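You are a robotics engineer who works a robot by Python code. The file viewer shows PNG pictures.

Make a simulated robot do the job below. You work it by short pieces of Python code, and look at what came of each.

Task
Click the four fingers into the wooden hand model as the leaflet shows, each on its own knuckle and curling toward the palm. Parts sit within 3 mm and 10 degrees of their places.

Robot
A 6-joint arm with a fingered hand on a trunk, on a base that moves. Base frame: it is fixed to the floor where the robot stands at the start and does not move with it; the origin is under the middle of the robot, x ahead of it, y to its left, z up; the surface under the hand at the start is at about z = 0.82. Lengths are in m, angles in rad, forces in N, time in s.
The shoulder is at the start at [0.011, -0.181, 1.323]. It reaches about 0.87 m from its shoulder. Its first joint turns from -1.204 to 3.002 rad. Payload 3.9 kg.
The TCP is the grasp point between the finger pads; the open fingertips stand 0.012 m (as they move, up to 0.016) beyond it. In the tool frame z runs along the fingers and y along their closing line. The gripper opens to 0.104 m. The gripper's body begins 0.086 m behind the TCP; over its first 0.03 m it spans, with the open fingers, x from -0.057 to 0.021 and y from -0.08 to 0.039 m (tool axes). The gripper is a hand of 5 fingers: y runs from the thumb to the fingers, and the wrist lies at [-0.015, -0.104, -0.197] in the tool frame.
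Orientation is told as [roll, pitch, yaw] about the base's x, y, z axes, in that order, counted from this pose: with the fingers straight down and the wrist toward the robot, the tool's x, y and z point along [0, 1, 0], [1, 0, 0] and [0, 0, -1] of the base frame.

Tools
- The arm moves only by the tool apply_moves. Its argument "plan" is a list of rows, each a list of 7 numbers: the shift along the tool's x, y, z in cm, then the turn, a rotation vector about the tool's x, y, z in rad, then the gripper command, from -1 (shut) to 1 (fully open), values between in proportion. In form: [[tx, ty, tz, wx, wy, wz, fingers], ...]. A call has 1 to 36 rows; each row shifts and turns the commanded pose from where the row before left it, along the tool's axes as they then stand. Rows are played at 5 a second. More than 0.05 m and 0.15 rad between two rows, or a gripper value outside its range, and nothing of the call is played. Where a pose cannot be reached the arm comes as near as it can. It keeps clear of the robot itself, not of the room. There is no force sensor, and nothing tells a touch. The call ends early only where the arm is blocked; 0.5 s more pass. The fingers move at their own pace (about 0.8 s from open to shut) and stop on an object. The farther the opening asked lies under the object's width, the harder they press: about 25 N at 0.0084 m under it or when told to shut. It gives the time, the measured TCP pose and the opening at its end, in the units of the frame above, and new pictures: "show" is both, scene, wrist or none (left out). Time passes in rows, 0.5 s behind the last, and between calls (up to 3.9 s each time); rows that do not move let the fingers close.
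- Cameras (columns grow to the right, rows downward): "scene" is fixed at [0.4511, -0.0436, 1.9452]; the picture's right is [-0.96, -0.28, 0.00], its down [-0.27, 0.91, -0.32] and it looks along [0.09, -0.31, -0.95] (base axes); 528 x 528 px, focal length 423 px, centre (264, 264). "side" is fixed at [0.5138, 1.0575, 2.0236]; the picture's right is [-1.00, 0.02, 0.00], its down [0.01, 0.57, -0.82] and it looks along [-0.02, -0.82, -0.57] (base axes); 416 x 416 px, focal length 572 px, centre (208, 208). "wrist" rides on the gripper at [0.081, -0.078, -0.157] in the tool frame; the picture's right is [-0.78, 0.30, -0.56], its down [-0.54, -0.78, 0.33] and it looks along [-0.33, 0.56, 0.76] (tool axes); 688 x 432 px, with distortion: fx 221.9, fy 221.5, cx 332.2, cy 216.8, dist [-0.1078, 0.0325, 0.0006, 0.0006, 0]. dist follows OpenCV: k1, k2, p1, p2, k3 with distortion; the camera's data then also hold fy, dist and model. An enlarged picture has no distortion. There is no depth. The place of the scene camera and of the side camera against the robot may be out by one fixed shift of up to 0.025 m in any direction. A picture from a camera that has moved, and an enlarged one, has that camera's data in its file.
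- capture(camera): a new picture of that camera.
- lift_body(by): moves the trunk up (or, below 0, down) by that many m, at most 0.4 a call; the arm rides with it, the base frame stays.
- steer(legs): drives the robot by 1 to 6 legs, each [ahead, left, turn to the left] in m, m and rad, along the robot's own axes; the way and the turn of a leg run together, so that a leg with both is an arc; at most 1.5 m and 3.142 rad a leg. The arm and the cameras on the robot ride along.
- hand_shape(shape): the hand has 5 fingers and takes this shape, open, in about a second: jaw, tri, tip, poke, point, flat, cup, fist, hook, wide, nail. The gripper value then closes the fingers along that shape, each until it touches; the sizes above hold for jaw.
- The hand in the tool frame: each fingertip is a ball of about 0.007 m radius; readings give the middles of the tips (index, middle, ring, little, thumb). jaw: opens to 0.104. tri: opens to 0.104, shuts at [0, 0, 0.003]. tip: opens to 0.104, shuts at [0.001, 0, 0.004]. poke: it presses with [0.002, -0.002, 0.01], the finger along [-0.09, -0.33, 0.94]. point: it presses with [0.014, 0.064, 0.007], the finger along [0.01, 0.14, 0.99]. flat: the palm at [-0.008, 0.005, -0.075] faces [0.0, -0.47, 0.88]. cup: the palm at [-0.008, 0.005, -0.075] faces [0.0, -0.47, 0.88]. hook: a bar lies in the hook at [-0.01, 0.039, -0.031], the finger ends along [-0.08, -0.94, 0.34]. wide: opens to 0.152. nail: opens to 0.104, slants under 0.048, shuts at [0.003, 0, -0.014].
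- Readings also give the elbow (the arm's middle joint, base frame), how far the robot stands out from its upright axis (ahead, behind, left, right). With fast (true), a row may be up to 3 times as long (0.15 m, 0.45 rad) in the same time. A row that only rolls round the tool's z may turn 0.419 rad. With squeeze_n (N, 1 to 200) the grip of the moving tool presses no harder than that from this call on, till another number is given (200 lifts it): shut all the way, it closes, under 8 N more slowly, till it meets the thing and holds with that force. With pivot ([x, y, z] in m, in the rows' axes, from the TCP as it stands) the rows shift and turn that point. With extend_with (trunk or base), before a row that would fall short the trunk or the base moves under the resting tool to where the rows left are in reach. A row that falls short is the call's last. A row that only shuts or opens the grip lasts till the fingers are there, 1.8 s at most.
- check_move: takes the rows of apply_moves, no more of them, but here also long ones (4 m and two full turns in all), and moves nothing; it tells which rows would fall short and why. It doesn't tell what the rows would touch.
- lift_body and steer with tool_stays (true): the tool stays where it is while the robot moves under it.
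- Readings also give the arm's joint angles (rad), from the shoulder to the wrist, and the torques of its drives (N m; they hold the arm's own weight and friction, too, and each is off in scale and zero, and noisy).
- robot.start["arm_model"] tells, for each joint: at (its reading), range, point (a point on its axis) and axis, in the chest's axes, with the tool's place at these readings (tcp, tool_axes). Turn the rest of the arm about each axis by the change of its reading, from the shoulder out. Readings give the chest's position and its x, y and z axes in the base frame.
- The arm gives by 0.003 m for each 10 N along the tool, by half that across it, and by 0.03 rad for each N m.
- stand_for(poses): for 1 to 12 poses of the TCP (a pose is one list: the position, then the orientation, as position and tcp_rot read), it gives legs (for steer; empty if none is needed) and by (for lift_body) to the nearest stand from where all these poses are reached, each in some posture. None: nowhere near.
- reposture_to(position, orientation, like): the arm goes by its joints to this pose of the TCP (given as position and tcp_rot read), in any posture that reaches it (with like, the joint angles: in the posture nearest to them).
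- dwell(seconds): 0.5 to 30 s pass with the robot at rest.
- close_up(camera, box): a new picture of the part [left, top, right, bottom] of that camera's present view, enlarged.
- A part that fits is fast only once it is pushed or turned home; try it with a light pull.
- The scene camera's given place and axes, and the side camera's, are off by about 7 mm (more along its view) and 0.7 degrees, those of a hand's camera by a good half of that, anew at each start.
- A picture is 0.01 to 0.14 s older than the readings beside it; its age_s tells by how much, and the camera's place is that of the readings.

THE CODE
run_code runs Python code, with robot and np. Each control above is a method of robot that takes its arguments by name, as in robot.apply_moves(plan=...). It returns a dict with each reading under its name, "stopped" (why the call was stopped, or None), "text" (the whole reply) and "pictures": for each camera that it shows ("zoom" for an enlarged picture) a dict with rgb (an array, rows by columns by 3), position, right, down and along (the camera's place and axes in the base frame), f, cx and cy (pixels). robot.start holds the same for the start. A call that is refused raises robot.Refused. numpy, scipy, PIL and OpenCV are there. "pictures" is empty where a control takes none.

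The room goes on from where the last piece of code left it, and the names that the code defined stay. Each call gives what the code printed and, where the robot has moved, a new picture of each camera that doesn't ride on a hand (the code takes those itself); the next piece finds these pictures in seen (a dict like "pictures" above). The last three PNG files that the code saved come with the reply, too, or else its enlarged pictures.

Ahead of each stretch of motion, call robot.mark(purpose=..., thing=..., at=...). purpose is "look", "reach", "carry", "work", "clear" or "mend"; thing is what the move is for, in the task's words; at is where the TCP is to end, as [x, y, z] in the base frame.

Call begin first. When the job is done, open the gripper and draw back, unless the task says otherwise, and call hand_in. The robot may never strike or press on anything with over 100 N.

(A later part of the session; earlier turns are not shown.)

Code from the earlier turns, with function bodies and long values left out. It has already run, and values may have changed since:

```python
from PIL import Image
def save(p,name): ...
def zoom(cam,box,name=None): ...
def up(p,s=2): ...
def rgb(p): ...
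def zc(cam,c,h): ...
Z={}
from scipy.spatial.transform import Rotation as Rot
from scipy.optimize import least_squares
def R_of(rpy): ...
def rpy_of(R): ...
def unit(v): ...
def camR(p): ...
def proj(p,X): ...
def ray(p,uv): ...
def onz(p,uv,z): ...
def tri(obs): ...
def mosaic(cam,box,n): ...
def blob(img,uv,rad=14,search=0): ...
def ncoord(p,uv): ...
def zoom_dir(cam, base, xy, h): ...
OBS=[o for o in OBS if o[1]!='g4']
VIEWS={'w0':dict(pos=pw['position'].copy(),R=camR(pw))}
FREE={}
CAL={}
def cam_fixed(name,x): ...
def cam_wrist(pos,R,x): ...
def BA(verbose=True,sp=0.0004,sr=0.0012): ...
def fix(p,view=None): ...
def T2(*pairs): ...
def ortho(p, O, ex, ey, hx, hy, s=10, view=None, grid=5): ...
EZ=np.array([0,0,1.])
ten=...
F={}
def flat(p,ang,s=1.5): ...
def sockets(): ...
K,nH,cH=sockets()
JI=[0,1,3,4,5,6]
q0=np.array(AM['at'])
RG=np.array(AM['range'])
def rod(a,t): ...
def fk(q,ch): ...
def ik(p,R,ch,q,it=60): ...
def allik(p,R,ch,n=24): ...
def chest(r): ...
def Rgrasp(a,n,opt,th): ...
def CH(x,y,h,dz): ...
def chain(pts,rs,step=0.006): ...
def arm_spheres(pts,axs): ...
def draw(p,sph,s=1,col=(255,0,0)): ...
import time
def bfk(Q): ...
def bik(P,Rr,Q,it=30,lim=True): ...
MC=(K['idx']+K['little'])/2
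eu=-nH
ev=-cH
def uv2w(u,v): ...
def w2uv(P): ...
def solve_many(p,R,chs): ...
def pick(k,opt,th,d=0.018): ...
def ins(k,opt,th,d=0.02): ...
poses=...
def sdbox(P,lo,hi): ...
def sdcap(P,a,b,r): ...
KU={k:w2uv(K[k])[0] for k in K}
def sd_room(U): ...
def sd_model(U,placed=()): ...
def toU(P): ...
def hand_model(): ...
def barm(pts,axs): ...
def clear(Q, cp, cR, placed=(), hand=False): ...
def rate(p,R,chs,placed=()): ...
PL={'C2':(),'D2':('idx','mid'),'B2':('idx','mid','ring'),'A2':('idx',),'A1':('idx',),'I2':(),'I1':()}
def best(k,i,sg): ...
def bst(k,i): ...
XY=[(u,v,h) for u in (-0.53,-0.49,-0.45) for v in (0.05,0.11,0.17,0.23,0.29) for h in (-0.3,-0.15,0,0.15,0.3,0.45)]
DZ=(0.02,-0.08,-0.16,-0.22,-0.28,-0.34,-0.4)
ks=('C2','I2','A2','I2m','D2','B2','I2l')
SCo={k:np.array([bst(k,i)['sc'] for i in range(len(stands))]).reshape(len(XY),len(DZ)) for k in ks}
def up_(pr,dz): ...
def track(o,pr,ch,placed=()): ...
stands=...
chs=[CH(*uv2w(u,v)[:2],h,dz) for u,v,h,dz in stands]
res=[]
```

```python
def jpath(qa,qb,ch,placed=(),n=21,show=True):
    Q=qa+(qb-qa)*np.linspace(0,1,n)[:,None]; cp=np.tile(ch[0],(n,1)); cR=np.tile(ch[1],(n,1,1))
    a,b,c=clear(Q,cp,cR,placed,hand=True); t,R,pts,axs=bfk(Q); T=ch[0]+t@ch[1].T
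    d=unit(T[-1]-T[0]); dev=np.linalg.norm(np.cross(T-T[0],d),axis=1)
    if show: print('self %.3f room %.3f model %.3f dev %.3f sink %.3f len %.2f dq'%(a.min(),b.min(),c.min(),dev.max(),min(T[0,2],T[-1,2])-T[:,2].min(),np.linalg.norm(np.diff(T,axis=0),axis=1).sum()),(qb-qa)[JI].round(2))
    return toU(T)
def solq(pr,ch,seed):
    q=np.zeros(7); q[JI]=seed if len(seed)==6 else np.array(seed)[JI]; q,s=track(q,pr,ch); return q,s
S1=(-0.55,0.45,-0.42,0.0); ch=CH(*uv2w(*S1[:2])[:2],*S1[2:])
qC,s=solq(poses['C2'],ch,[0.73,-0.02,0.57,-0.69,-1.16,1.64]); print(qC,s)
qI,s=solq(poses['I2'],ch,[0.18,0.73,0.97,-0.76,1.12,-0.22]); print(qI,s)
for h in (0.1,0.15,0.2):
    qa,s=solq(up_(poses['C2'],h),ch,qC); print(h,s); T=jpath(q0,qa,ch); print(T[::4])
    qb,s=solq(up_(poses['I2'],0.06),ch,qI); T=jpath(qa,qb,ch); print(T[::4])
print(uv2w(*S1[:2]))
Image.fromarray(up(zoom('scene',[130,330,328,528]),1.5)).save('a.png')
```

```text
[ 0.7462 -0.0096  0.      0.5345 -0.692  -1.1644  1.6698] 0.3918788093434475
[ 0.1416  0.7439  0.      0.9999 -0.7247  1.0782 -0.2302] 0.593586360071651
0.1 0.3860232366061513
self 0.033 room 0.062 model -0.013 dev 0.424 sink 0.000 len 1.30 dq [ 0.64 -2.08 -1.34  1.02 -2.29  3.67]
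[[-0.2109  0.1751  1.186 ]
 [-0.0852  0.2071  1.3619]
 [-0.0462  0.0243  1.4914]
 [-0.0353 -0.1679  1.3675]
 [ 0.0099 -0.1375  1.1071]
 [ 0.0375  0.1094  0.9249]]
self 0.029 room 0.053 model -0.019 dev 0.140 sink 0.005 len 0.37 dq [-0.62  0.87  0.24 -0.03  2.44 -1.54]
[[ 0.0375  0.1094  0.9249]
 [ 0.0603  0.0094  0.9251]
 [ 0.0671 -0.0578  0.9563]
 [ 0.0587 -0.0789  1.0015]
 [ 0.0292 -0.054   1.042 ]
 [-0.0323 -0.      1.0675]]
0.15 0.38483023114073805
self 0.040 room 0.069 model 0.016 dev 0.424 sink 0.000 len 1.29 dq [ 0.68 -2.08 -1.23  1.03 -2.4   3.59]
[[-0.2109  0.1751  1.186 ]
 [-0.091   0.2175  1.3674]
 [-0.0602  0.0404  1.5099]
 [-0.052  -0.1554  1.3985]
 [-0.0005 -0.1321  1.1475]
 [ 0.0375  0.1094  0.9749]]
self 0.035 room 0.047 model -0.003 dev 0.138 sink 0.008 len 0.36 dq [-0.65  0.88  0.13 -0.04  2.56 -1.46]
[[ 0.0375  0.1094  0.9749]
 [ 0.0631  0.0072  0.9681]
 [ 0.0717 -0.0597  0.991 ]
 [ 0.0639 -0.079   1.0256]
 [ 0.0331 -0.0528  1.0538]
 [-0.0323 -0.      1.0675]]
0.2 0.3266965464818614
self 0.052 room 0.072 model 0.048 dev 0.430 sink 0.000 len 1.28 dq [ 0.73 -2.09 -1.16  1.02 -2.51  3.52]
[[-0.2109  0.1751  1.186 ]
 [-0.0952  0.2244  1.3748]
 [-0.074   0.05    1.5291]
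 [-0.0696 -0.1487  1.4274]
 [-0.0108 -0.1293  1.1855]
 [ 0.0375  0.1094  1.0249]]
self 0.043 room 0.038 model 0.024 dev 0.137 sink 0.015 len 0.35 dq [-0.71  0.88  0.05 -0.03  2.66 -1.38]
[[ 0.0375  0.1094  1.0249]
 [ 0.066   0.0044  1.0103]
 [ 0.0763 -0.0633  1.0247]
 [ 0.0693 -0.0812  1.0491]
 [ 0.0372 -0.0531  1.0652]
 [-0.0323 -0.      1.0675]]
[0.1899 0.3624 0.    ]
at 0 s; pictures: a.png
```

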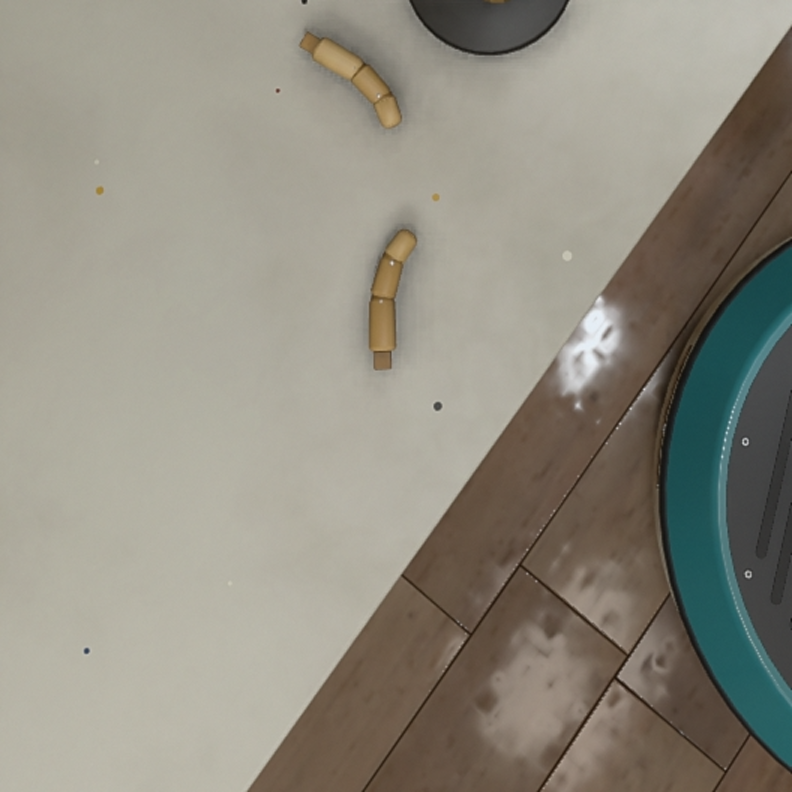

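```python
from scipy.optimize import minimize
def dets(Q):
    t,Rc,pts,axs=bfk(Q); J=np.concatenate([np.cross(axs,t[:,None]-pts),0.3*axs],2); return np.linalg.det(J),np.linalg.svd(J,compute_uv=False)[:,-1]
def pathcost(Q,ch,placed,regular=None,cm=0.04,info=False):
    n=len(Q); a,b,c=clear(Q,np.tile(ch[0],(n,1)),np.tile(ch[1],(n,1,1)),placed,hand=True); t,R,pts,axs=bfk(Q)
    L=np.linalg.norm(np.diff(t,axis=0),axis=1).sum(); A=np.linalg.norm(Rot.from_matrix(R[1:]@R[:-1].transpose(0,2,1)).as_rotvec(),axis=1).sum()
    mg=np.minimum(Q-RG[:,0],RG[:,1]-Q)[:,JI].min(1); Jl=np.linalg.norm(np.diff(Q,axis=0),axis=1).sum()
    pen=(np.maximum(0,0.035-a)**2).sum()*300+(np.maximum(0,0.06-b)**2).sum()*300+(np.maximum(0,cm-c)**2).sum()*600+(np.maximum(0,0.25-mg)**2).sum()*10
    d,sv=dets(Q)
    if regular is not None:
        for sl in regular:
            s=np.sign(d[sl][0] if sl.start in (0,None) else d[sl][-1]); pen+=(np.maximum(0,0.045-sv[sl]*np.sign(d[sl])*s)**2).sum()*500
    if info: print('len %.2f ang %.2f jl %.2f self %.3f room %.3f model %.3f mg %.2f'%(L,A,Jl,a.min(),b.min(),c.min(),mg.min()),'sv',(sv*np.sign(d))[::2].round(3))
    return L+0.12*A+0.03*Jl+pen
def lin(qa,qb,n): return qa+(qb-qa)*np.linspace(0,1,n)[:,None]
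def full(x): q=np.zeros(7); q[JI]=x; return q
qa,s=solq(up_(poses['C2'],0.16),ch,qC)
print(dets(np.array([q0,qa,qC,qI])))
def via(qs,qe,ch,placed,first_rows=True,tries=4,cm=0.04):
    reg=[slice(0,12)] if first_rows else [slice(12,24)]
    f=lambda x,info=False:pathcost(np.vstack([lin(qs,full(x),12),lin(full(x),qe,12)]),ch,placed,reg,cm,info)
    rs=np.random.RandomState(1); out=[]
    for i in range(tries):
        x=((qs+qe)/2)[JI]+rs.randn(6)*0.4*(i>0); x[4]=(qs if first_rows else qe)[5]*0.6
        s=minimize(f,x,method='L-BFGS-B',options=dict(maxiter=40)); out.append((s.fun,s.x))
    out.sort(key=lambda o:o[0]); f(out[0][1],True); return full(out[0][1])
qv=via(q0,qa,ch,()); print(qv); print(jpath(q0,qv,ch)[::5]); print(jpath(qv,qa,ch)[::5])
```

```text
(array([-0.0001, -0.0012, -0.0007,  0.0007]), array([0.0309, 0.1077, 0.0521, 0.0742]))
len 1.00 ang 7.60 jl 6.37 self 0.042 room 0.059 model 0.026 mg 0.23 sv [-0.031 -0.039 -0.044 -0.046 -0.046 -0.045 -0.044  0.001  0.038 -0.01  -0.082 -0.11 ]
[ 0.1705  1.7672  0.      1.7099 -0.8853  1.566  -0.3629]
self 0.162 room 0.309 model 0.251 dev 0.017 sink 0.000 len 0.12 dq [ 0.11 -0.3  -0.58  0.77  0.74  1.88]
[[-0.2109  0.1751  1.186 ]
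 [-0.198   0.1637  1.2068]
 [-0.1867  0.1484  1.2315]
 [-0.1832  0.1277  1.2553]
 [-0.1921  0.1048  1.277 ]]
self 0.042 room 0.057 model 0.023 dev 0.319 sink 0.000 len 0.88 dq [ 0.58 -1.78 -0.64  0.25 -3.17  1.7 ]
[[-0.1921  0.1048  1.277 ]
 [-0.0258  0.0245  1.3624]
 [ 0.0364 -0.1259  1.3295]
 [ 0.0595 -0.122   1.1352]
 [ 0.0375  0.1094  0.9849]]
at 0 s; pictures: none, as the robot has not moved
```

```python
def btrack(Q,P,Rr,cp,cR,placed=(),hand=False):
    # P: (K,N,3) Rr: (K,N,3,3); returns Q, min score parts
    N=len(Q); worst=np.full((N,5),9.); ok=np.ones(N,bool)
    for k in range(len(P)):
        Qn,e,sv=bik(np.einsum('ni,nij->nj',P[k]-cp,cR),cR.transpose(0,2,1)@Rr[k],Q,4,lim=False)
        ok&=(e<1e-3)&(np.abs(Qn-Q).max(1)<0.7); Q=Qn
        a,b,c=clear(Q,cp,cR,placed,hand); mg=np.minimum(Q-RG[:,0],RG[:,1]-Q)[:,JI].min(1)
        worst=np.minimum(worst,np.column_stack([mg,sv,a,b,c]))
    worst[~ok]=-1
    return Q,worst
def score(w): return (w*np.array([1,8,12,15,20])).min(1)
def cart(pa,Ra,pb,Rb,n,long=False):
    N=max(len(np.atleast_2d(pa)),len(np.atleast_2d(pb))); pa=np.broadcast_to(pa,(N,3)); pb=np.broadcast_to(pb,(N,3)); Ra=np.broadcast_to(Ra,(N,3,3)); Rb=np.broadcast_to(Rb,(N,3,3))
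    w=Rot.from_matrix(Rb@Ra.transpose(0,2,1)).as_rotvec()
    if long: a=np.linalg.norm(w,axis=1,keepdims=True); w=w*(a-2*np.pi)/a
    ts=np.arange(1,n+1)/n
    return np.array([pa+(pb-pa)*t for t in ts]),np.array([Rot.from_rotvec(w*t).as_matrix()@Ra for t in ts])
stands=[(u,v,h,dz) for u in (-0.68,-0.62,-0.56,-0.5) for v in (0.1,0.2,0.3,0.4,0.5) for h in (-0.45,-0.3,-0.15,0,0.15,0.3,0.45) for dz in (0,-0.08,-0.16,-0.24,-0.32)]
chs=[CH(*uv2w(u,v)[:2],h,dz) for u,v,h,dz in stands]; cp=np.array([c[0] for c in chs]); cR=np.array([c[1] for c in chs]); N=len(chs)
t,R,_,_=bfk(q0[None]); pa=cp+cR@t[0]; Ra=cR@R[0]
for name in ('C2','D2'):
    pg,Rg=poses[name]
    Q1,w1=btrack(np.tile(q0,(N,1)),*cart(pa,Ra,pg+0.12*EZ,Rg,24),cp,cR)
    Q2,w2=btrack(Q1,*cart(np.tile(pg+0.12*EZ,(N,1)),Rg,pg,Rg,5),cp,cR)
    w1[:,1]*=2; w=np.minimum(w1,w2); sc=score(w)
    for i in np.argsort(sc)[::-1][:6]: print(name,stands[i],round(sc[i],2),w[i].round(3),Q2[i,JI].round(2))
```

```text
C2 (-0.62, 0.3, 0.3, -0.32) 0.23 [0.232 0.049 0.138 0.043 0.092] [-0.56  2.25  1.37 -1.45  1.37 -0.97]
C2 (-0.62, 0.3, 0.3, -0.24) 0.23 [0.229 0.038 0.145 0.047 0.092] [-0.78  2.26  1.35 -1.43  1.2  -0.87]
C2 (-0.62, 0.2, 0.45, -0.32) 0.23 [0.228 0.055 0.136 0.048 0.092] [-0.56  2.26  1.39 -1.4   1.45 -0.83]
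C2 (-0.62, 0.4, 0.15, -0.24) 0.23 [0.235 0.028 0.144 0.048 0.092] [-0.83  2.28  1.24 -1.41  1.09 -1.06]
C2 (-0.62, 0.4, 0.15, -0.32) 0.23 [0.227 0.044 0.137 0.054 0.092] [-0.63  2.27  1.26 -1.43  1.25 -1.16]
C2 (-0.62, 0.2, 0.45, -0.24) 0.22 [0.225 0.049 0.144 0.052 0.092] [-0.78  2.27  1.37 -1.37  1.27 -0.74]
D2 (-0.62, 0.1, 0.45, -0.32) 0.24 [0.244 0.059 0.152 0.102 0.051] [-0.3   2.1   1.9  -1.44  0.48 -2.44]
D2 (-0.56, 0.1, 0.45, -0.32) 0.24 [0.237 0.045 0.15  0.102 0.066] [-0.22  2.15  2.1  -1.67  0.52 -2.09]
D2 (-0.62, 0.2, 0.3, -0.24) 0.22 [0.22  0.032 0.164 0.102 0.037] [-0.44  1.92  1.88 -1.51  0.38 -2.67]
D2 (-0.5, 0.2, 0.15, -0.32) 0.21 [0.207 0.027 0.133 0.102 0.066] [-0.27  2.36  2.24 -1.58  0.26 -2.21]
D2 (-0.62, 0.1, 0.45, -0.24) 0.16 [0.241 0.02  0.148 0.102 0.078] [-0.57  2.24  1.88 -1.76  0.23 -2.04]
D2 (-0.68, 0.1, 0.45, -0.24) 0.14 [0.141 0.032 0.157 0.102 0.03 ] [-0.66  2.14  1.67 -1.09  0.19 -2.83]
at 0 s; pictures: none, as the robot has not moved
```

```python
def optpath(qs,qe,ch,placed,n=14,init=None,cm=0.04,wj=0.06,wa=0.15,extra=None):
    cp=np.tile(ch[0],(n+2,1)); cR=np.tile(ch[1],(n+2,1,1))
    def mk(x): Q=np.zeros((n+2,7)); Q[0]=qs; Q[-1]=qe; Q[1:-1][:,JI]=x.reshape(n,6); return Q
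    def res(x):
        Q=mk(x); t,R,_,_=bfk(Q); a,b,c=clear(Q,cp,cR,placed,hand=True); mg=np.minimum(Q-RG[:,0],RG[:,1]-Q)[:,JI]
        r=[np.diff(t,axis=0).ravel(),wa*Rot.from_matrix(R[1:]@R[:-1].transpose(0,2,1)).as_rotvec().ravel(),wj*np.diff(Q[:,JI],axis=0).ravel(),
           6*np.maximum(0,0.035-a),6*np.maximum(0,0.06-b),8*np.maximum(0,cm-c),0.6*np.maximum(0,0.25-mg).ravel()]
        return np.concatenate(r)
    x0=(lin(qs,qe,n+2) if init is None else init)[1:-1][:,JI].ravel()
    s=least_squares(res,x0,max_nfev=40); return mk(s.x),s.cost
ch=CH(*uv2w(*S1[:2])[:2],*S1[2:])
t0=time.time()
Q,c=optpath(q0,qa,ch,()); print(c,time.time()-t0); pathcost(Q,ch,(),info=True); d,sv=dets(Q); t,R,_,_=bfk(Q)
print(np.column_stack([Q[:,JI],sv*np.sign(d),toU(ch[0]+t@ch[1].T)]).round(3))
qb,s=solq(up_(poses['I2'],0.05),ch,qI); qa2,s=solq(up_(poses['C2'],0.1),ch,qC)
Q,c=optpath(qa2,qb,ch,(),cm=0.03); print(c); pathcost(Q,ch,(),info=True); d,sv=dets(Q); t,R,_,_=bfk(Q)
print(np.column_stack([Q[:,JI],sv*np.sign(d),toU(ch[0]+t@ch[1].T)]).round(3))
```

```text
0.052536672712941615 15.330089092254639
len 0.45 ang 6.60 jl 7.03 self 0.034 room 0.060 model 0.026 mg 0.23 sv [-0.031 -0.012 -0.006 -0.059 -0.099 -0.067 -0.057 -0.087]
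[[ 0.063  2.068  2.288 -1.658  0.827 -2.239 -0.031 -0.211  0.175  1.186]
 [-0.018  1.951  2.204 -1.74   0.694 -2.013 -0.024 -0.169  0.183  1.174]
 [-0.108  1.834  2.125 -1.852  0.512 -1.762 -0.012 -0.129  0.187  1.164]
 [-0.209  1.701  2.04  -2.005  0.262 -1.485  0.004 -0.098  0.184  1.156]
 [-0.283  1.501  1.939 -2.19  -0.023 -1.205 -0.006 -0.083  0.169  1.152]
 [-0.265  1.223  1.84  -2.382 -0.234 -0.939 -0.031 -0.081  0.148  1.152]
 [-0.183  0.934  1.712 -2.541 -0.422 -0.679 -0.059 -0.077  0.126  1.151]
 [-0.062  0.678  1.54  -2.614 -0.63  -0.446 -0.087 -0.07   0.104  1.148]
 [ 0.091  0.472  1.324 -2.617 -0.858 -0.217 -0.099 -0.06   0.084  1.142]
 [ 0.285  0.325  1.038 -2.598 -1.125  0.058 -0.089 -0.046  0.066  1.133]
 [ 0.49   0.218  0.738 -2.489 -1.366  0.339 -0.067 -0.031  0.049  1.123]
 [ 0.683  0.056  0.518 -2.175 -1.55   0.568 -0.05  -0.019  0.057  1.1  ]
 [ 0.768 -0.048  0.55  -1.815 -1.591  0.768 -0.057 -0.01   0.069  1.073]
 [ 0.818 -0.092  0.666 -1.437 -1.608  0.95  -0.069  0.003  0.082  1.044]
 [ 0.815 -0.079  0.852 -1.046 -1.615  1.128 -0.087  0.02   0.095  1.014]
 [ 0.749 -0.017  1.075 -0.633 -1.599  1.337 -0.108  0.038  0.109  0.985]]
0.019919485841230624
len 0.39 ang 3.17 jl 3.43 self 0.033 room 0.058 model 0.020 mg 0.37 sv [-0.095 -0.098 -0.1   -0.05  -0.     0.051  0.083  0.079]
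[[ 0.707 -0.015  0.947 -0.636 -1.463  1.436 -0.095  0.038  0.109  0.925]
 [ 0.731 -0.028  0.933 -0.66  -1.336  1.299 -0.094  0.067  0.117  0.941]
 [ 0.706  0.047  0.991 -0.554 -1.137  1.088 -0.098  0.093  0.087  0.955]
 [ 0.616  0.144  1.141 -0.404 -1.004  0.938 -0.109  0.091  0.052  0.969]
 [ 0.547  0.211  1.197 -0.395 -0.832  0.847 -0.1    0.09   0.021  0.983]
 [ 0.484  0.399  1.167 -0.187 -0.533  0.659 -0.075  0.081 -0.057  0.994]
 [ 0.397  0.444  1.191 -0.21  -0.351  0.569 -0.05   0.069 -0.067  0.993]
 [ 0.323  0.483  1.209 -0.259 -0.204  0.5   -0.026  0.055 -0.071  0.994]
 [ 0.256  0.522  1.231 -0.312 -0.045  0.432 -0.     0.044 -0.066  1.002]
 [ 0.2    0.563  1.236 -0.365  0.118  0.368  0.026  0.034 -0.058  1.009]
 [ 0.156  0.607  1.233 -0.415  0.273  0.297  0.051  0.023 -0.05   1.016]
 [ 0.122  0.655  1.226 -0.463  0.424  0.224  0.071  0.012 -0.04   1.023]
 [ 0.099  0.704  1.212 -0.512  0.573  0.146  0.083  0.001 -0.03   1.032]
 [ 0.087  0.752  1.195 -0.563  0.719  0.061  0.083 -0.01  -0.02   1.04 ]
 [ 0.085  0.797  1.176 -0.618  0.859 -0.029  0.079 -0.021 -0.01   1.049]
 [ 0.092  0.839  1.158 -0.678  0.993 -0.126  0.075 -0.032 -0.     1.058]]
at 0 s; pictures: none, as the robot has not moved
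```

```python
XY=[(u,v,h) for u in (-0.7,-0.66,-0.62,-0.58) for v in (0.35,0.42,0.49,0.56,0.63) for h in (-0.3,-0.2,-0.1,0,0.1,0.2)]
DZ=(-0.22,-0.28,-0.34,-0.40)
stands=[(u,v,h,dz) for u,v,h in XY for dz in DZ]
chs=[CH(*uv2w(u,v)[:2],h,dz) for u,v,h,dz in stands]; cp=np.array([c[0] for c in chs]); cR=np.array([c[1] for c in chs]); N=len(chs)
t,R,_,_=bfk(q0[None]); pa=cp+cR@t[0]; Ra=cR@R[0]; pg,Rg=poses['C2']
Q1,w1=btrack(np.tile(q0,(N,1)),*cart(pa,Ra,pg+0.08*EZ,Rg,24),cp,cR)
Q2,w2=btrack(Q1,*cart(np.tile(pg+0.08*EZ,(N,1)),Rg,pg,Rg,4),cp,cR)
w1[:,1]*=2; w=np.minimum(w1,w2); sc=score(w).reshape(len(XY),-1)
chs2=[CH(*uv2w(u,v)[:2],h,0.02) for u,v,h in XY]; SI=rate(*poses['I2'],chs2)
si=[max(s,key=lambda o:o['sc']) if s else dict(sc=-1,q=q0,sv=0) for s in SI]
tot=np.minimum(sc.max(1),[o['sc'] for o in si])
for i in np.argsort(tot)[::-1][:8]:
    j=sc[i].argmax(); print(XY[i],DZ[j],sc[i].round(2),w[i*4+j].round(3),Q2[i*4+j,JI].round(2),round(si[i]['sc'],2),si[i]['q'][JI].round(2))
```

```text
(-0.62, 0.42, 0.1) -0.28 [0.22 0.24 0.2  0.15] [0.237 0.043 0.14  0.054 0.092] [-0.77  2.32  1.21 -1.37  1.13 -1.16] 0.27 [-0.88  1.4   1.   -2.3  -1.14  2.35]
(-0.58, 0.49, 0) -0.34 [-20.     0.15   0.24   0.2 ] [0.24  0.037 0.14  0.06  0.092] [-0.56  2.27  1.27 -1.46  1.21 -1.29] 0.22 [-0.68  1.13  1.05  0.45  1.1  -0.81]
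(-0.62, 0.49, 0) -0.28 [0.13 0.21 0.18 0.13] [0.208 0.043 0.139 0.061 0.092] [-0.86  2.35  1.07 -1.28  1.04 -1.34] 0.24 [-0.29  1.01  0.76  0.04  1.16 -0.58]
(-0.66, 0.42, 0.1) -0.28 [0.07 0.17 0.14 0.1 ] [0.169 0.051 0.136 0.06  0.092] [-0.93  2.39  0.98 -1.2   1.1  -1.31] 0.22 [-0.6   1.12  1.13  0.49  0.91 -0.86]
(-0.7, 0.42, 0.2) -0.4 [-20.   -20.   -20.     0.15] [0.181 0.019 0.136 0.068 0.092] [-0.78  2.33  0.73 -1.19  1.33 -1.57] 0.21 [-0.55  1.09  0.94  0.47  0.98 -0.78]
(-0.58, 0.42, 0) -0.28 [0.11 0.13 0.1  0.06] [0.127 0.061 0.128 0.049 0.092] [-0.77  2.43  1.34 -1.35  1.08 -1.08] 0.26 [-0.86  1.43  1.12 -2.33 -1.1   2.3 ]
(-0.7, 0.35, 0.2) -0.28 [-0.02  0.13  0.11  0.07] [0.125 0.056 0.134 0.061 0.092] [-1.03  2.42  0.83 -1.08  1.16 -1.32] 0.33 [-0.65  1.34  1.01 -2.43 -0.93  2.4 ]
(-0.58, 0.49, -0.1) -0.28 [0.1  0.11 0.09 0.05] [0.114 0.061 0.128 0.059 0.092] [-0.84  2.45  1.21 -1.29  1.01 -1.25] 0.29 [-0.32  1.01  0.91  0.01  1.1  -0.59]
at 0 s; pictures: none, as the robot has not moved
```

```python
ST={'r':robot.start,'g':1.0}; LOG=[]
def pose(r=None): r=r or ST['r']; return np.array(r['position']),R_of(r['tcp_rot'])
def report(r,cmd=None):
    ST['r']=r; LOG.append({k:v for k,v in r.items() if k not in('pictures','text')})
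    p,R=pose(r)
    if cmd is None: ST['cmd']=(p,R)
    else: ST['cmd']=cmd
    print('t',r['time'],'stopped',r['stopped'],'pos',p,'uv',w2uv(p)[0],'w',r['width'],'q',np.array(r['joint angles'])[JI])
    if cmd is not None: print('  err mm',(1000*(p-cmd[0])).round(2),'mrad',(1000*Rot.from_matrix(R@cmd[1].T).as_rotvec()).round(1))
    if r['stopped']: print(r['text'])
def leg_to(u,v,h):
    x,y,h0=ST['r']['robot x, y, heading']; d=rod(EZ,-h0)@(uv2w(u,v)-np.array([x,y,0])); th=h-h0
    if abs(th)<1e-4: return [float(d[0]),float(d[1]),0.]
    V=np.array([[np.sin(th),-(1-np.cos(th))],[1-np.cos(th),np.sin(th)]])/th; a=np.linalg.solve(V,d[:2]); return [float(a[0]),float(a[1]),float(th)]
def wview(name,h=30,rad=26,show=False):
    # measure all visible specks in the wrist camera
    p=robot.capture(camera='wrist')['pictures']['wrist']; VIEWS[name]=dict(pos=p['position'].copy(),R=camR(p)); q=fix(p,'-'); got=[]
    for n,X in CAL['P'].items():
        if n in FREE: continue
        c=(X-q['position'])@camR(q)
        if c[2]<0.03 or np.linalg.norm(c[:2]/c[2])>1.5: continue
        uv=proj(p,p['position']+camR(p)@c)[0]
        if not(25<uv[0]<663 and 20<uv[1]<412): continue
        hh=int(np.clip(222*0.03/np.linalg.norm(c),18,60))
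        z=zoom_dir('wrist',p,c[:2]/c[2],hh); u=c[:2]/c[2]*z['f']+np.array([z['cx'],z['cy']]); k=z['f']/np.linalg.norm(c)*1e-3
        im=rgb(z); o=blob(im,u,rad=int(7*k),search=int(ST.get('srch',5)*k))
        if o is None: continue
        x0,y0=o[0].astype(int); r_=int(7*k); w=im[max(0,y0-r_):y0+r_,max(0,x0-r_):x0+r_].astype(float)
        ring=np.concatenate([w[0],w[-1],w[:,0],w[:,-1]])
        dia=2*np.sqrt(o[1]/np.pi)/k
        if ring.std(0).max()>9 or dia>9 or dia<1 or np.ptp(ring.mean(0))>40 or ring.mean()<70: continue
        OBS.append((name,n,ncoord(z,o[0]),max(0.4/z['f'],0.00012,0.00006/np.linalg.norm(c)))); got.append((n,((o[0]-u)/k).round(1).tolist()))
    print(name,got); return p
leg=leg_to(*S1[:3]); print(leg)
pC,RC=poses['C2']
robot.mark(purpose='reach',thing='index finger',at=[float(x) for x in pC])
r=robot.steer(legs=[leg]); report(r); print(r['text'])
p=wview('w1'); Image.fromarray(up(p,2)).save('a.png')
```

```text
[0.1118376772918303, 0.39888525621321497, -0.42]
t 3.3 stopped None pos [ 0.4022 -0.021   1.1833] uv [-0.2104  0.1729  1.1833] w 0.1036 q [ 0.066  2.059  2.288 -1.66   0.833 -2.243]
time: 3.3
position: [0.4022, -0.021, 1.1833]
tcp_rot: [0.003, 0.0, -0.419]
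width: 0.1036
shape: jaw
fingertips: [[0.0065, 0.0575, 0.0031], [-0.0114, 0.0589, 0.004], [-0.0287, 0.0596, 0.0001], [-0.0429, 0.0568, -0.019], [0.0004, -0.0585, 0.0018]]
joint angles: [0.066, 2.059, 0.0, 2.288, -1.66, 0.833, -2.243]
joint torques: [7.84, 9.22, 0.76, -4.02, 0.33, -0.55, -0.04]
elbow: [0.0263, -0.0775, 1.479]
trunk travel left (down, up): [-0.425, 0.032]
robot x, y, heading: [0.1927, 0.3667, -0.418]
stands out: [0.426, 0.304, 0.284, 0.559]
chest position: [0.1638, 0.3727, 1.3209]
chest axes: [[0.9127, -0.4085, -0.0034], [0.4085, 0.9127, 0.0033], [0.0017, -0.0044, 1.0]]
w1 [('b2', [2.3, 1.6]), ('b3', [2.8, 2.2]), ('g1', [2.3, 1.6]), ('g2', [2.7, 2.3]), ('k2', [2.4, 1.6]), ('k3', [3.0, 1.8]), ('r3', [2.4, 1.7]), ('w1', [2.7, 1.6]), ('w2', [2.5, 2.0]), ('y2', [2.6, 1.6]), ('y3', [2.5, 1.9])]
at 3 s; pictures: scene, side, a.png
```

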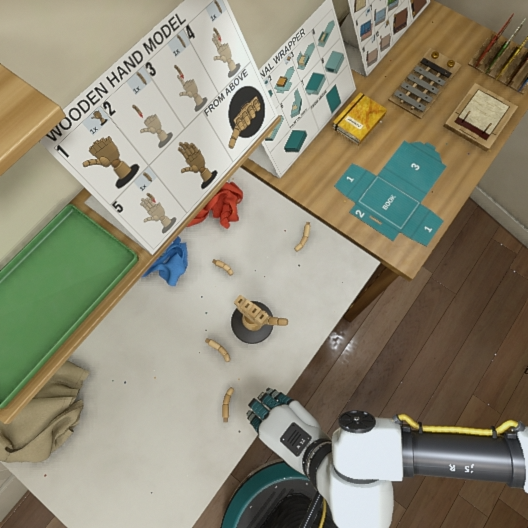

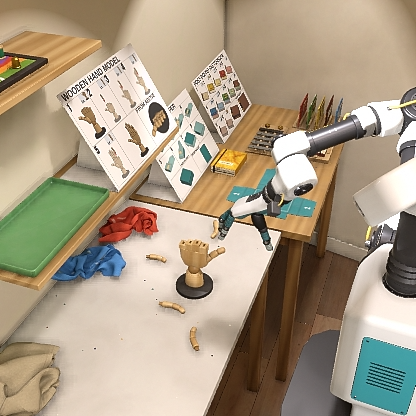

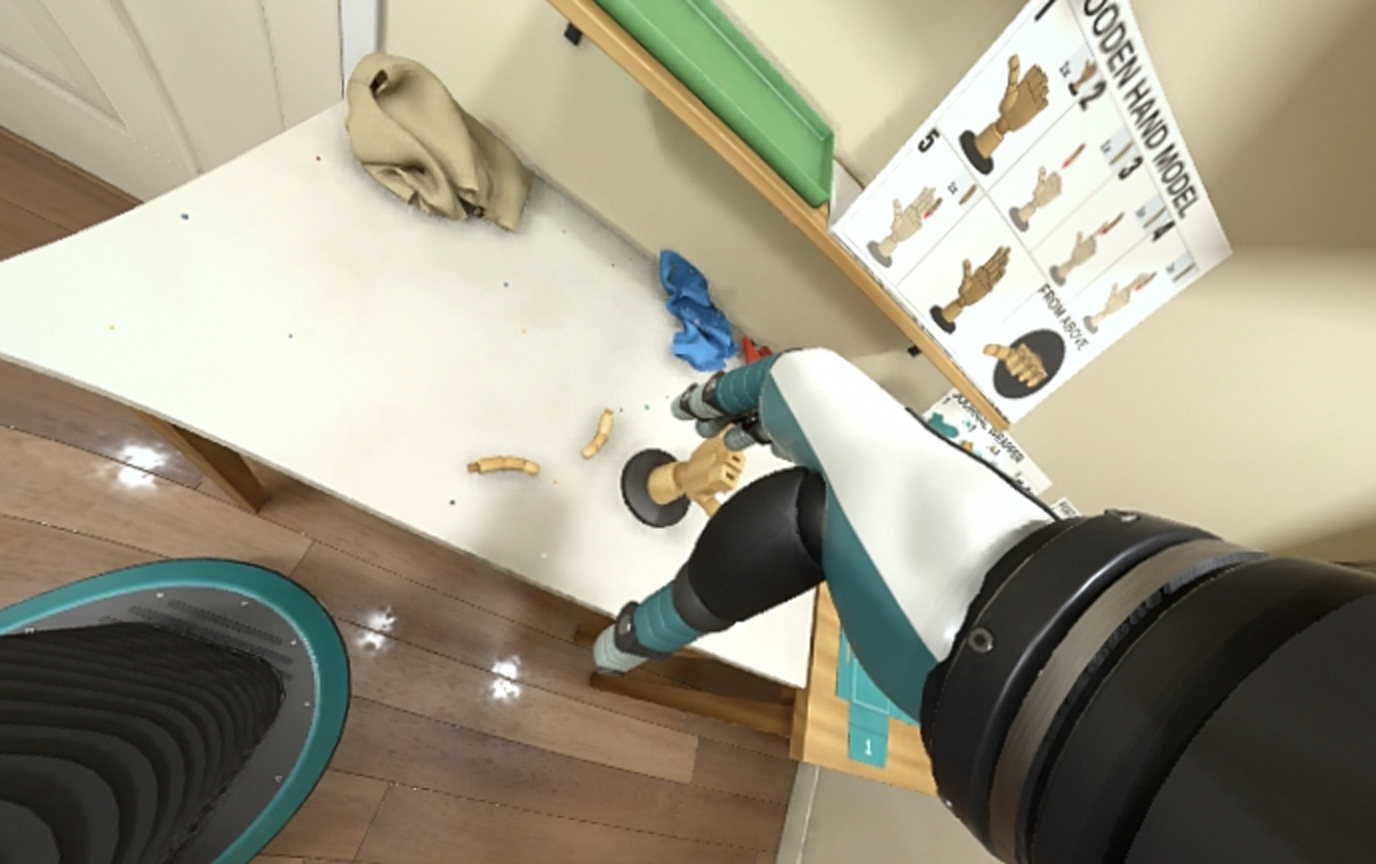

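```python
BA(); zt=CAL['zt']
def cur(): r=ST['r']; return np.array(r['joint angles']),chest(r)
qn,ch=cur()
qa,s=solq(up_(poses['C2'],0.16),ch,qC); print(s)
def via2(qs,qe,ch,placed,x0,reg,cm=0.04):
    f=lambda x,info=False:pathcost(np.vstack([lin(qs,full(x),12),lin(full(x),qe,12)]),ch,placed,reg,cm,info)
    s=minimize(f,x0,method='L-BFGS-B',options=dict(maxiter=60)); f(s.x,True); return full(s.x)
qv=via2(qn,qa,ch,(),np.array([-0.06,0.68,1.54,-2.6,-0.63,-0.45]),None); print(qv); print(jpath(qn,qv,ch)[::4]); print(jpath(qv,qa,ch)[::4])
qv2=full([-0.062,0.678,1.54,-2.55,-0.63,-0.446]); print(jpath(qn,qv2,ch)[::4])
```

```text
rms 0.28774221726153093 table 0.8194721616158417 0.0035811548657221338
scene [-0.0072 -0.0125  0.0075] [-0.0029  0.0035 -0.0039] side [-0.0054 -0.0188  0.0044] [ 0.0061 -0.0018  0.0048]
wrist [-0.0018  0.0003 -0.001   0.0033  0.0025 -0.0005] [0.0025 0.0024 0.0027 0.0019 0.0014 0.0023]
pt sd [0.002  0.0018]
w0 [-0.     -0.      0.     -0.0005 -0.0002  0.0002]
w1 [ 0.      0.0001 -0.0001  0.0004 -0.0002 -0.0002]
0.38503026481160096
len 0.78 ang 7.07 jl 5.51 self 0.031 room 0.058 model 0.026 mg 0.23 sv [-0.03  -0.014  0.012  0.049  0.047  0.036  0.03  -0.005 -0.041 -0.077 -0.106 -0.113]
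[ 0.2326  0.521   0.      1.7005 -1.7858  0.3084 -0.4983]
self 0.098 room 0.128 model 0.150 dev 0.060 sink 0.000 len 0.30 dq [ 0.17 -1.54 -0.59 -0.13 -0.52  1.74]
[[-0.2103  0.1754  1.1851]
 [-0.1474  0.2061  1.2113]
 [-0.0915  0.2111  1.2455]
 [-0.0437  0.1947  1.2669]
 [-0.0023  0.1731  1.261 ]
 [ 0.0348  0.1689  1.2257]]
self 0.031 room 0.061 model 0.019 dev 0.173 sink 0.000 len 0.49 dq [ 0.51 -0.54 -0.62  1.15 -1.91  1.83]
[[ 0.0348  0.1689  1.2257]
 [ 0.0518  0.0747  1.2556]
 [ 0.0564 -0.0008  1.2175]
 [ 0.0572 -0.0227  1.1356]
 [ 0.0535  0.0187  1.0473]
 [ 0.0375  0.1094  0.9849]]
self 0.120 room 0.145 model 0.094 dev 0.118 sink 0.000 len 0.34 dq [-0.13 -1.38 -0.75 -0.89 -1.46  1.8 ]
[[-0.2103  0.1754  1.1851]
 [-0.1175  0.1933  1.2149]
 [-0.0585  0.1748  1.2466]
 [-0.035   0.1346  1.251 ]
 [-0.0416  0.0997  1.2171]
 [-0.0695  0.0943  1.1527]]
at 3 s; pictures: none, as the robot has not moved
```

```python
def hand_model(w=0.017):
    S=[]; d=(w-0.017)/2
    for x in (0.007,-0.004,-0.015,-0.026,-0.037,-0.044):
        S.append(chain([(x,0.019,-0.084),(x,-0.012,-0.102),(x*0.8-0.003,-0.04,-0.118)],[0.0135,0.014,0.018],0.008))
    S.append(chain([(0,-0.027,-0.093),(0,-0.029-.14*d,-0.068),(0,-0.030-.28*d,-0.047),(0,-0.024-.62*d,-0.017),(0,-0.0155-d,0.005)],[0.011,0.0145,0.011,0.008,0.007]))
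    S.append(chain([(0.008,0.031,-0.078),(0.007,0.034+.3*d,-0.034),(0.006,0.025+.72*d,-0.011),(0.006,0.0155+d,0.005)],[0.0095,0.0085,0.0075,0.007]))
    S.append(chain([(-0.011,0.036,-0.085),(-0.011,0.05+.4*d,-0.037),(-0.011,0.028+.8*d,-0.009),(-0.011,0.0155+d,0.005)],[0.0095,0.0085,0.0075,0.007]))
    S.append(chain([(-0.03,0.032,-0.083),(-0.029,0.046+.4*d,-0.038),(-0.028,0.028+.8*d,-0.011),(-0.028,0.0165+d,0.002)],[0.0095,0.0085,0.0075,0.007]))
    S.append(chain([(-0.047,0.022,-0.085),(-0.045,0.034+.4*d,-0.045),(-0.043,0.018+d,-0.012)],[0.0095,0.0085,0.007]))
    S.append(chain([(0.01,-0.078,-0.162),(0.07,-0.085,-0.168)],[0.009,0.009],0.012)); S.append([[0.085,-0.085,-0.167,0.024]])
    return np.vstack(S)
HM=hand_model(0.104)
qv=full([-0.02,0.62,1.48,-2.45,-0.68,-0.38]); print(jpath(qn,qv,ch)[::4],dets(qv[None]))
HM=hand_model(0.06)
Q,c=optpath(qv,qa,ch,(),n=10,wj=0.1); pathcost(Q,ch,(),info=True); d,sv=dets(Q); t,R,_,_=bfk(Q)
print(np.column_stack([Q[:,JI],sv*np.sign(d),toU(ch[0]+t@ch[1].T)]).round(3))
def repost(q=None,pr=None):
    qn,ch=cur()
    if pr is None: t,R,_,_=fk(q,ch); pr=(t,R)
    r=robot.reposture_to(position=[float(x) for x in pr[0]],orientation=[float(x) for x in rpy_of(pr[1])],like=[float(x) for x in q]); report(r,pr); return r
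r=repost(qv); print(r['text'])
p=wview('w2'); Image.fromarray(up(p,2)).save('a.png')
```

```text
self 0.110 room 0.138 model 0.084 dev 0.135 sink 0.000 len 0.38 dq [-0.09 -1.44 -0.81 -0.79 -1.51  1.86]
[[-0.2103  0.1754  1.1851]
 [-0.1138  0.194   1.2218]
 [-0.0527  0.1694  1.2605]
 [-0.0293  0.1191  1.2668]
 [-0.0372  0.0756  1.2282]
 [-0.0659  0.0673  1.1555]] (array([-0.0007]), array([0.0894]))
len 0.25 ang 3.63 jl 3.55 self 0.034 room 0.066 model 0.040 mg 0.33 sv [-0.089 -0.093 -0.065 -0.068 -0.081 -0.099]
[[-0.02   0.62   1.48  -2.45  -0.68  -0.38  -0.089 -0.066  0.067  1.155]
 [ 0.124  0.457  1.298 -2.469 -0.861 -0.217 -0.097 -0.055  0.053  1.15 ]
 [ 0.276  0.332  1.098 -2.433 -1.048 -0.055 -0.093 -0.044  0.04   1.143]
 [ 0.437  0.236  0.887 -2.35  -1.226  0.116 -0.08  -0.032  0.028  1.136]
 [ 0.606  0.146  0.68  -2.203 -1.389  0.288 -0.065 -0.02   0.023  1.126]
 [ 0.683  0.058  0.646 -1.999 -1.463  0.431 -0.064 -0.016  0.033  1.109]
 [ 0.73  -0.007  0.672 -1.788 -1.51   0.571 -0.068 -0.012  0.044  1.089]
 [ 0.768 -0.048  0.72  -1.569 -1.547  0.714 -0.074 -0.006  0.056  1.069]
 [ 0.793 -0.068  0.789 -1.344 -1.578  0.858 -0.081  0.003  0.069  1.048]
 [ 0.799 -0.067  0.875 -1.113 -1.6    1.008 -0.09   0.013  0.082  1.026]
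 [ 0.784 -0.049  0.975 -0.876 -1.611  1.165 -0.099  0.025  0.096  1.005]
 [ 0.747 -0.016  1.081 -0.632 -1.602  1.334 -0.108  0.037  0.109  0.985]]
Traceback (most recent call last):
  File "code30", line 22, in <module>
    r=repost(qv); print(r['text'])
  File "code30", line 21, in repost
    r=robot.reposture_to(position=[float(x) for x in pr[0]],orientation=[float(x) for x in rpy_of(pr[1])],like=[float(x) for x in q]); report(r,pr); return r
Refused: it found no way there; nothing moved
at 3 s; pictures: scene, side
```

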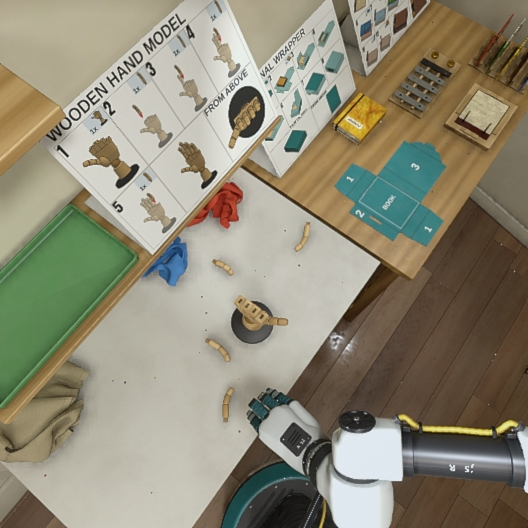

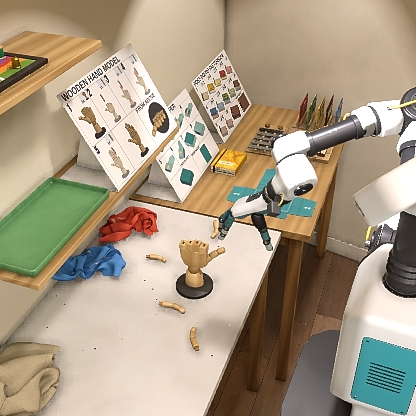

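```python
def rows_from(poses_,gs,start=None):
    p,R=start or ST['cmd']; out=[]
    for (p2,R2),g in zip(poses_,gs):
        out.append([float(x) for x in np.r_[100*R.T@(p2-p),Rot.from_matrix(R.T@R2).as_rotvec(),g]]); p,R=p2,R2
    return out
def resample(W,step=0.04,ang=0.13,ease=True):
    P=np.array([w[0] for w in W]); Rr=Rot.from_matrix([w[1] for w in W])
    ds=np.maximum(np.linalg.norm(np.diff(P,axis=0),axis=1)/step,np.linalg.norm((Rr[1:]*Rr[:-1].inv()).as_rotvec(),axis=1)/ang)+1e-9
    s=np.r_[0,np.cumsum(ds)]; n=max(1,int(np.ceil(s[-1]-1e-6)))
    wts=np.ones(n)
    if ease and n>=3: wts=np.r_[0.5,np.ones(n-1),0.6,0.25]; 
    ts=np.cumsum(wts)/wts.sum()*s[-1]; ts[-1]=s[-1]
    from scipy.spatial.transform import Slerp
    sl=Slerp(s,Rr); return [(np.array([np.interp(t,s,P[:,k]) for k in range(3)]),sl(t).as_matrix()) for t in ts]
def jposes(Q,ch,start=None,end=None,sub=4):
    from scipy.interpolate import CubicSpline
    x=np.arange(len(Q)); Qd=CubicSpline(x,Q)(np.linspace(0,x[-1],sub*x[-1]+1)) if len(Q)>2 else lin(Q[0],Q[1],25)
    t,R,_,_=bfk(Qd); P=ch[0]+t@ch[1].T; R=ch[1]@R; n=len(P); out=[]
    d0=(start[0]-P[0],Rot.from_matrix(start[1]@R[0].T).as_rotvec()) if start else (np.zeros(3),)*2
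    d1=(end[0]-P[-1],Rot.from_matrix(end[1]@R[-1].T).as_rotvec()) if end else (np.zeros(3),)*2
    for i in range(n):
        a=i/(n-1); out.append((P[i]+(1-a)*d0[0]+a*d1[0],Rot.from_rotvec((1-a)*d0[1]+a*d1[1]).as_matrix()@R[i]))
    return out
def chk(W,g=1.0):
    r=robot.check_move(plan=rows_from(W,[g]*len(W))); return r['text']
W=resample(jposes(np.array([qn,qv]),ch,ST['cmd'])); print(len(W)); print(chk(W))
W=resample([ST['cmd'],up_(poses['C2'],0.16)]); print(len(W)); print(chk(W))
for k,pr in (('C',poses['C2']),('I',poses['I2'])):
    print(k,robot.stand_for(poses=[[float(x) for x in np.r_[pr[0],rpy_of(pr[1])]]])['text'])
t,R,_,_=fk(qv,ch); print(rpy_of(R),t); print(robot.stand_for(poses=[[float(x) for x in np.r_[t,rpy_of(R)]]])['text']); print(rpy_of(poses['I2'][1]))
```

```text
26
every row is in reach
fingertips at the last pose, as now bent (base frame): [[0.535, -0.215, 1.144], [0.547, -0.203, 1.14], [0.556, -0.19, 1.133], [0.557, -0.177, 1.112], [0.459, -0.132, 1.178]]
13
would fall short: row 3, 4, 5, 6, 7, 8, 9, 10, 11, 12, 13 (row 3: joint 2 at its end (1 is at the shoulder); short by 0.01 m and 0.035 rad; another posture of the arm reaches the last pose; with extend_with the robot looks for a place from which the rows are in reach)
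fingertips at the last pose, as now bent (base frame): [[0.602, -0.229, 0.985], [0.586, -0.226, 0.982], [0.569, -0.222, 0.985], [0.553, -0.216, 1.002], [0.624, -0.114, 0.985]]
C legs: []
by: -0.2
I legs: []
by: -0.1
[ 2.8802  0.3128 -0.7747] [ 0.4971 -0.1728  1.1555]
legs: []
by: 0.0
[-1.4835  0.      1.1901]
at 3 s; pictures: scene, side
```

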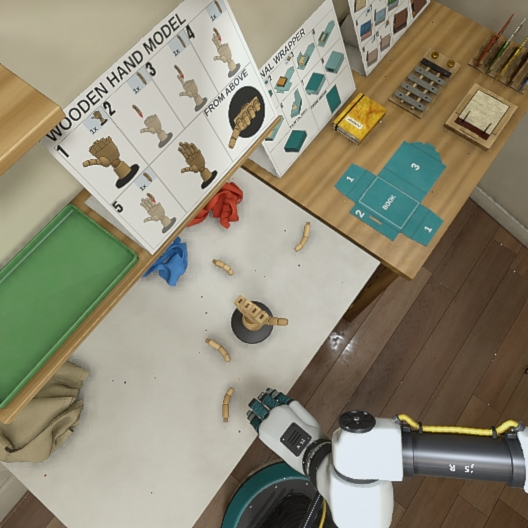

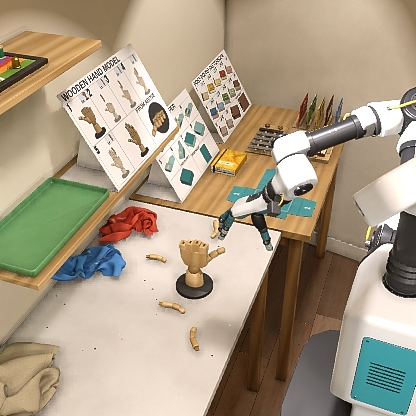

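```python
def chz(ch,dz): return ch[0]+EZ*dz,ch[1]
SEED=np.array([[a,b,0,1.3,j5,j6,j7] for a,b in ((0.4,0.4),(-0.5,2.0)) for j5 in (-2.2,-0.7,0.7,2.2) for j6 in (-1.1,1.1) for j7 in (-1.5,1.5)])
HM=hand_model(0.06)
for dz in (0,-0.1,-0.2,-0.3):
    c2=chz(ch,dz)
    for k in ('C2','D2'):
        for o in rate(*up_(poses[k],0.1),[c2])[0]:
            Q=lin(qn,o['q'],30); t,R,_,_=bfk(Q); A=np.linalg.norm(Rot.from_matrix(R[1:]@R[:-1].transpose(0,2,1)).as_rotvec(),axis=1).sum()
            print(dz,k,o['q'][JI].round(2),'sc %.2f'%o['sc'],'ang %.2f len %.2f'%(A,np.linalg.norm(np.diff(t,axis=0),axis=1).sum()),'maxup %.2f'%R[:,2,2].max(),(np.sign(dets(Q)[0])>0).astype(int)[::2])
```

```text
0 C2 [ 0.7  -0.02  0.95 -0.64 -1.47  1.43] sc 0.38 ang 6.88 len 1.30 maxup 0.91 [0 0 0 0 1 1 0 0 0 0 0 0 0 0 0]
0 C2 [ 0.68  0.2   1.2   2.7   1.6  -1.91] sc 0.16 ang 6.20 len 1.54 maxup 0.90 [0 0 0 0 0 0 1 1 1 1 1 1 1 1 1]
0 D2 [ 0.29  0.31  1.77  0.84 -1.6  -0.49] sc 0.41 ang 6.34 len 1.31 maxup 0.85 [0 0 0 0 0 1 1 0 0 0 0 0 0 0 0]
0 D2 [ 0.32  0.5   1.42 -2.09  1.41  2.38] sc 0.60 ang 5.86 len 0.54 maxup -0.21 [0 0 0 0 1 1 1 1 1 1 1 1 1 1 1]
-0.1 C2 [ 0.79 -0.02  1.14 -0.64 -1.68  1.27] sc 0.32 ang 6.79 len 1.28 maxup 0.96 [0 0 0 0 1 1 0 0 0 0 0 0 0 0 0]
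-0.1 C2 [ 0.77  0.22  1.37  2.7   1.83 -2.04] sc 0.16 ang 6.08 len 1.50 maxup 0.78 [0 0 0 0 0 0 1 1 1 1 1 1 1 1 1]
-0.1 D2 [ 0.41  0.38  1.94  0.95 -1.79 -0.28] sc 0.22 ang 6.41 len 1.27 maxup 0.88 [0 0 0 0 0 1 1 1 0 0 0 0 0 0 0]
-0.1 D2 [ 0.44  0.57  1.57 -2.03  1.59  2.58] sc 0.42 ang 5.85 len 0.44 maxup -0.23 [0 0 0 0 0 1 1 1 1 1 1 1 1 1 1]
-0.2 C2 [ 0.95 -0.02  1.19 -0.66 -1.85  1.15] sc 0.16 ang 6.71 len 1.29 maxup 0.99 [0 0 0 0 1 0 0 0 0 0 0 0 0 0 0]
-0.2 D2 [ 0.61  0.43  2.    1.08 -1.96 -0.09] sc 0.05 ang 6.50 len 1.26 maxup 0.92 [0 0 0 0 0 1 1 1 0 0 0 0 0 0 0]
-0.2 D2 [ 0.64  0.6   1.62 -1.99  1.78  2.73] sc 0.22 ang 5.86 len 0.39 maxup -0.22 [0 0 0 0 0 1 1 1 1 1 1 1 1 1 1]
-0.2 D2 [-0.66  2.42  1.88  0.29  0.41  1.68] sc 0.15 ang 5.76 len 0.22 maxup -0.46 [0 0 0 0 0 0 0 0 0 0 0 0 0 0 0]
-0.3 C2 [ 1.16 -0.01  1.13 -0.69 -1.97  1.05] sc 0.04 ang 6.64 len 1.32 maxup 0.99 [0 0 0 0 1 0 0 0 0 0 0 0 0 0 0]
-0.3 D2 [ 0.91  0.57  1.57 -1.98  1.99  2.83] sc 0.02 ang 5.88 len 0.39 maxup -0.19 [0 0 0 0 0 1 1 1 1 1 1 1 1 1 1]
-0.3 D2 [-0.45  2.45  1.79  0.07  0.64  2.  ] sc 0.12 ang 5.74 len 0.19 maxup -0.51 [0 0 0 0 0 0 0 0 0 0 0 0 0 0 0]
at 3 s; pictures: none, as the robot has not moved
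```

```python
PART={'idx':'D','mid':'A','ring':'C','little':'B'}
def refit():
    global zt,K,nH,cH
    zt=CAL['zt']; K,nH,cH=sockets()
    for k in 'ABCD':
        p=fix(Z['sc'+k]); e=onz(p,ten[k][0],zt+0.0113); pin=onz(p,ten[k][2],zt+0.0165)
        a=pin-e; a[2]=0; a=unit(a); O=e+a*0.0105; O[2]=zt+0.0087; F[k]=dict(O=O,a=a)
refit()
poses['D2']=pick('D',2,8)
qD,s=solq(poses['D2'],ch,[0.32,0.5,1.42,-2.09,1.41,2.38]); print(qD,s)
qa,s=solq(up_(poses['D2'],0.14),ch,qD); print(qa,s)
HM=hand_model(0.104)
print(jpath(qn,qa,ch)[::2])
W=resample(jposes(np.array([qn,qa]),ch,ST['cmd'],up_(poses['D2'],0.14))); print(len(W))
Q,c=optpath(qn,qa,ch,(),n=12,wj=0.1); pathcost(Q,ch,(),info=True); d,sv=dets(Q); t,R,_,_=bfk(Q)
print(np.column_stack([Q[:,JI],sv*np.sign(d),toU(ch[0]+t@ch[1].T),R[:,2,2]]).round(3))
```

```text
little [ 0.5601 -0.2703  0.9816] [np.float64(5.81), np.float64(11.25), np.float64(5.69), np.float64(11.5)]
ring [ 0.5402 -0.2623  0.9896] [np.float64(5.87), np.float64(11.25), np.float64(5.63), np.float64(11.42)]
mid [ 0.5204 -0.2544  0.9945] [np.float64(5.95), np.float64(11.72), np.float64(5.94), np.float64(11.59)]
idx [ 0.5005 -0.2465  0.9896] [np.float64(6.0), np.float64(11.58), np.float64(5.9), np.float64(11.57)]
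pitch 0.02139227427782631
[ 0.2543  0.4176  0.      1.2154 -2.1247  1.2124  2.1603] 0.7376866221272049
[ 0.3392  0.5455  0.      1.5382 -2.0779  1.4706  2.4784] 0.5235507092716607
self 0.104 room 0.112 model 0.074 dev 0.162 sink 0.000 len 0.48 dq [ 0.27 -1.51 -0.75 -0.42  0.64  4.72]
[[-0.2103  0.1754  1.1851]
 [-0.1763  0.1732  1.1945]
 [-0.1411  0.1604  1.2033]
 [-0.1091  0.137   1.2054]
 [-0.0843  0.1077  1.1947]
 [-0.069   0.0811  1.1682]
 [-0.0636  0.0667  1.1274]
 [-0.0662  0.0723  1.0786]
 [-0.0738  0.1012  1.0306]
 [-0.0828  0.1513  0.992 ]
 [-0.0901  0.2168  0.9681]]
47
len 0.26 ang 5.72 jl 5.17 self 0.104 room 0.115 model 0.128 mg 0.23 sv [-0.03  -0.014  0.009  0.036  0.066  0.095  0.119]
[[ 0.066  2.059  2.288 -1.66   0.833 -2.243 -0.03  -0.21   0.175  1.185 -1.   ]
 [ 0.045  1.935  2.249 -1.677  0.948 -1.889 -0.023 -0.206  0.174  1.168 -0.969]
 [ 0.03   1.804  2.215 -1.692  1.06  -1.535 -0.014 -0.201  0.173  1.151 -0.886]
 [ 0.022  1.667  2.184 -1.703  1.166 -1.181 -0.003 -0.195  0.173  1.134 -0.772]
 [ 0.024  1.523  2.154 -1.714  1.261 -0.824  0.009 -0.188  0.174  1.117 -0.656]
 [ 0.035  1.376  2.122 -1.727  1.345 -0.463  0.022 -0.18   0.175  1.1   -0.564]
 [ 0.057  1.228  2.084 -1.744  1.415 -0.098  0.036 -0.172  0.177  1.082 -0.519]
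 [ 0.089  1.085  2.038 -1.77   1.47   0.271  0.051 -0.162  0.18   1.065 -0.533]
 [ 0.129  0.952  1.981 -1.804  1.508  0.642  0.066 -0.152  0.183  1.048 -0.603]
 [ 0.174  0.835  1.912 -1.849  1.528  1.012  0.081 -0.141  0.188  1.032 -0.712]
 [ 0.22   0.737  1.83  -1.902  1.531  1.381  0.095 -0.129  0.194  1.016 -0.834]
 [ 0.265  0.657  1.738 -1.96   1.52   1.748  0.108 -0.116  0.201  1.    -0.936]
 [ 0.305  0.594  1.64  -2.02   1.498  2.113  0.119 -0.103  0.209  0.984 -0.993]
 [ 0.339  0.546  1.538 -2.078  1.471  2.478  0.126 -0.09   0.217  0.968 -0.991]]
at 3 s; pictures: none, as the robot has not moved
```

```python
def reframe():
    global MC,eu,ev,KU
    MC=(K['idx']+K['little'])/2; MC[2]=0; eu=-nH; ev=-cH; KU={k:w2uv(K[k])[0] for k in K}
reframe()
QD=Q.copy()
robot.mark(purpose='reach',thing='index finger',at=[float(x) for x in poses['D2'][0]])
print(jpath(qn,QD[7],ch)[::4])
try:
    r=repost(QD[7]); print(r['text'])
except robot.Refused as e: print('refused',e)
```

```text
self 0.163 room 0.188 model 0.186 dev 0.028 sink 0.000 len 0.15 dq [ 0.02 -0.97 -0.25 -0.11  0.64  2.51]
[[-0.2068  0.1754  1.1851]
 [-0.1918  0.1827  1.1742]
 [-0.1737  0.1837  1.1608]
 [-0.1584  0.179   1.1394]
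 [-0.152   0.1747  1.1068]
 [-0.1587  0.1794  1.0653]]
t 8.0 stopped None pos [ 0.4489 -0.0321  1.0639] uv [-0.1596  0.1799  1.0639] w 0.1037 q [ 0.103  1.065  2.046 -1.787  1.494  0.274]
  err mm [-0.64  0.76 -1.43] mrad [-1.8 -0.2  4.3]
time: 8.0
position: [0.4489, -0.0321, 1.0639]
tcp_rot: [-0.495, 0.919, 2.547]
width: 0.1037
shape: jaw
fingertips: [[0.0065, 0.0575, 0.0031], [-0.0114, 0.0589, 0.004], [-0.0287, 0.0596, 0.0001], [-0.0429, 0.0568, -0.019], [0.0004, -0.0585, 0.0018]]
joint angles: [0.103, 1.065, 0.0, 2.046, -1.787, 1.494, 0.274]
joint torques: [8.3, 10.69, 0.74, 2.91, 1.51, -0.56, 0.08]
elbow: [0.0529, -0.0848, 1.1649]
trunk travel left (down, up): [-0.425, 0.032]
robot x, y, heading: [0.1927, 0.3665, -0.418]
stands out: [0.446, 0.304, 0.284, 0.553]
chest position: [0.1639, 0.3722, 1.3209]
chest axes: [[0.9127, -0.4086, -0.0036], [0.4086, 0.9127, 0.0035], [0.0019, -0.0047, 1.0]]
at 8 s; pictures: scene, side
```

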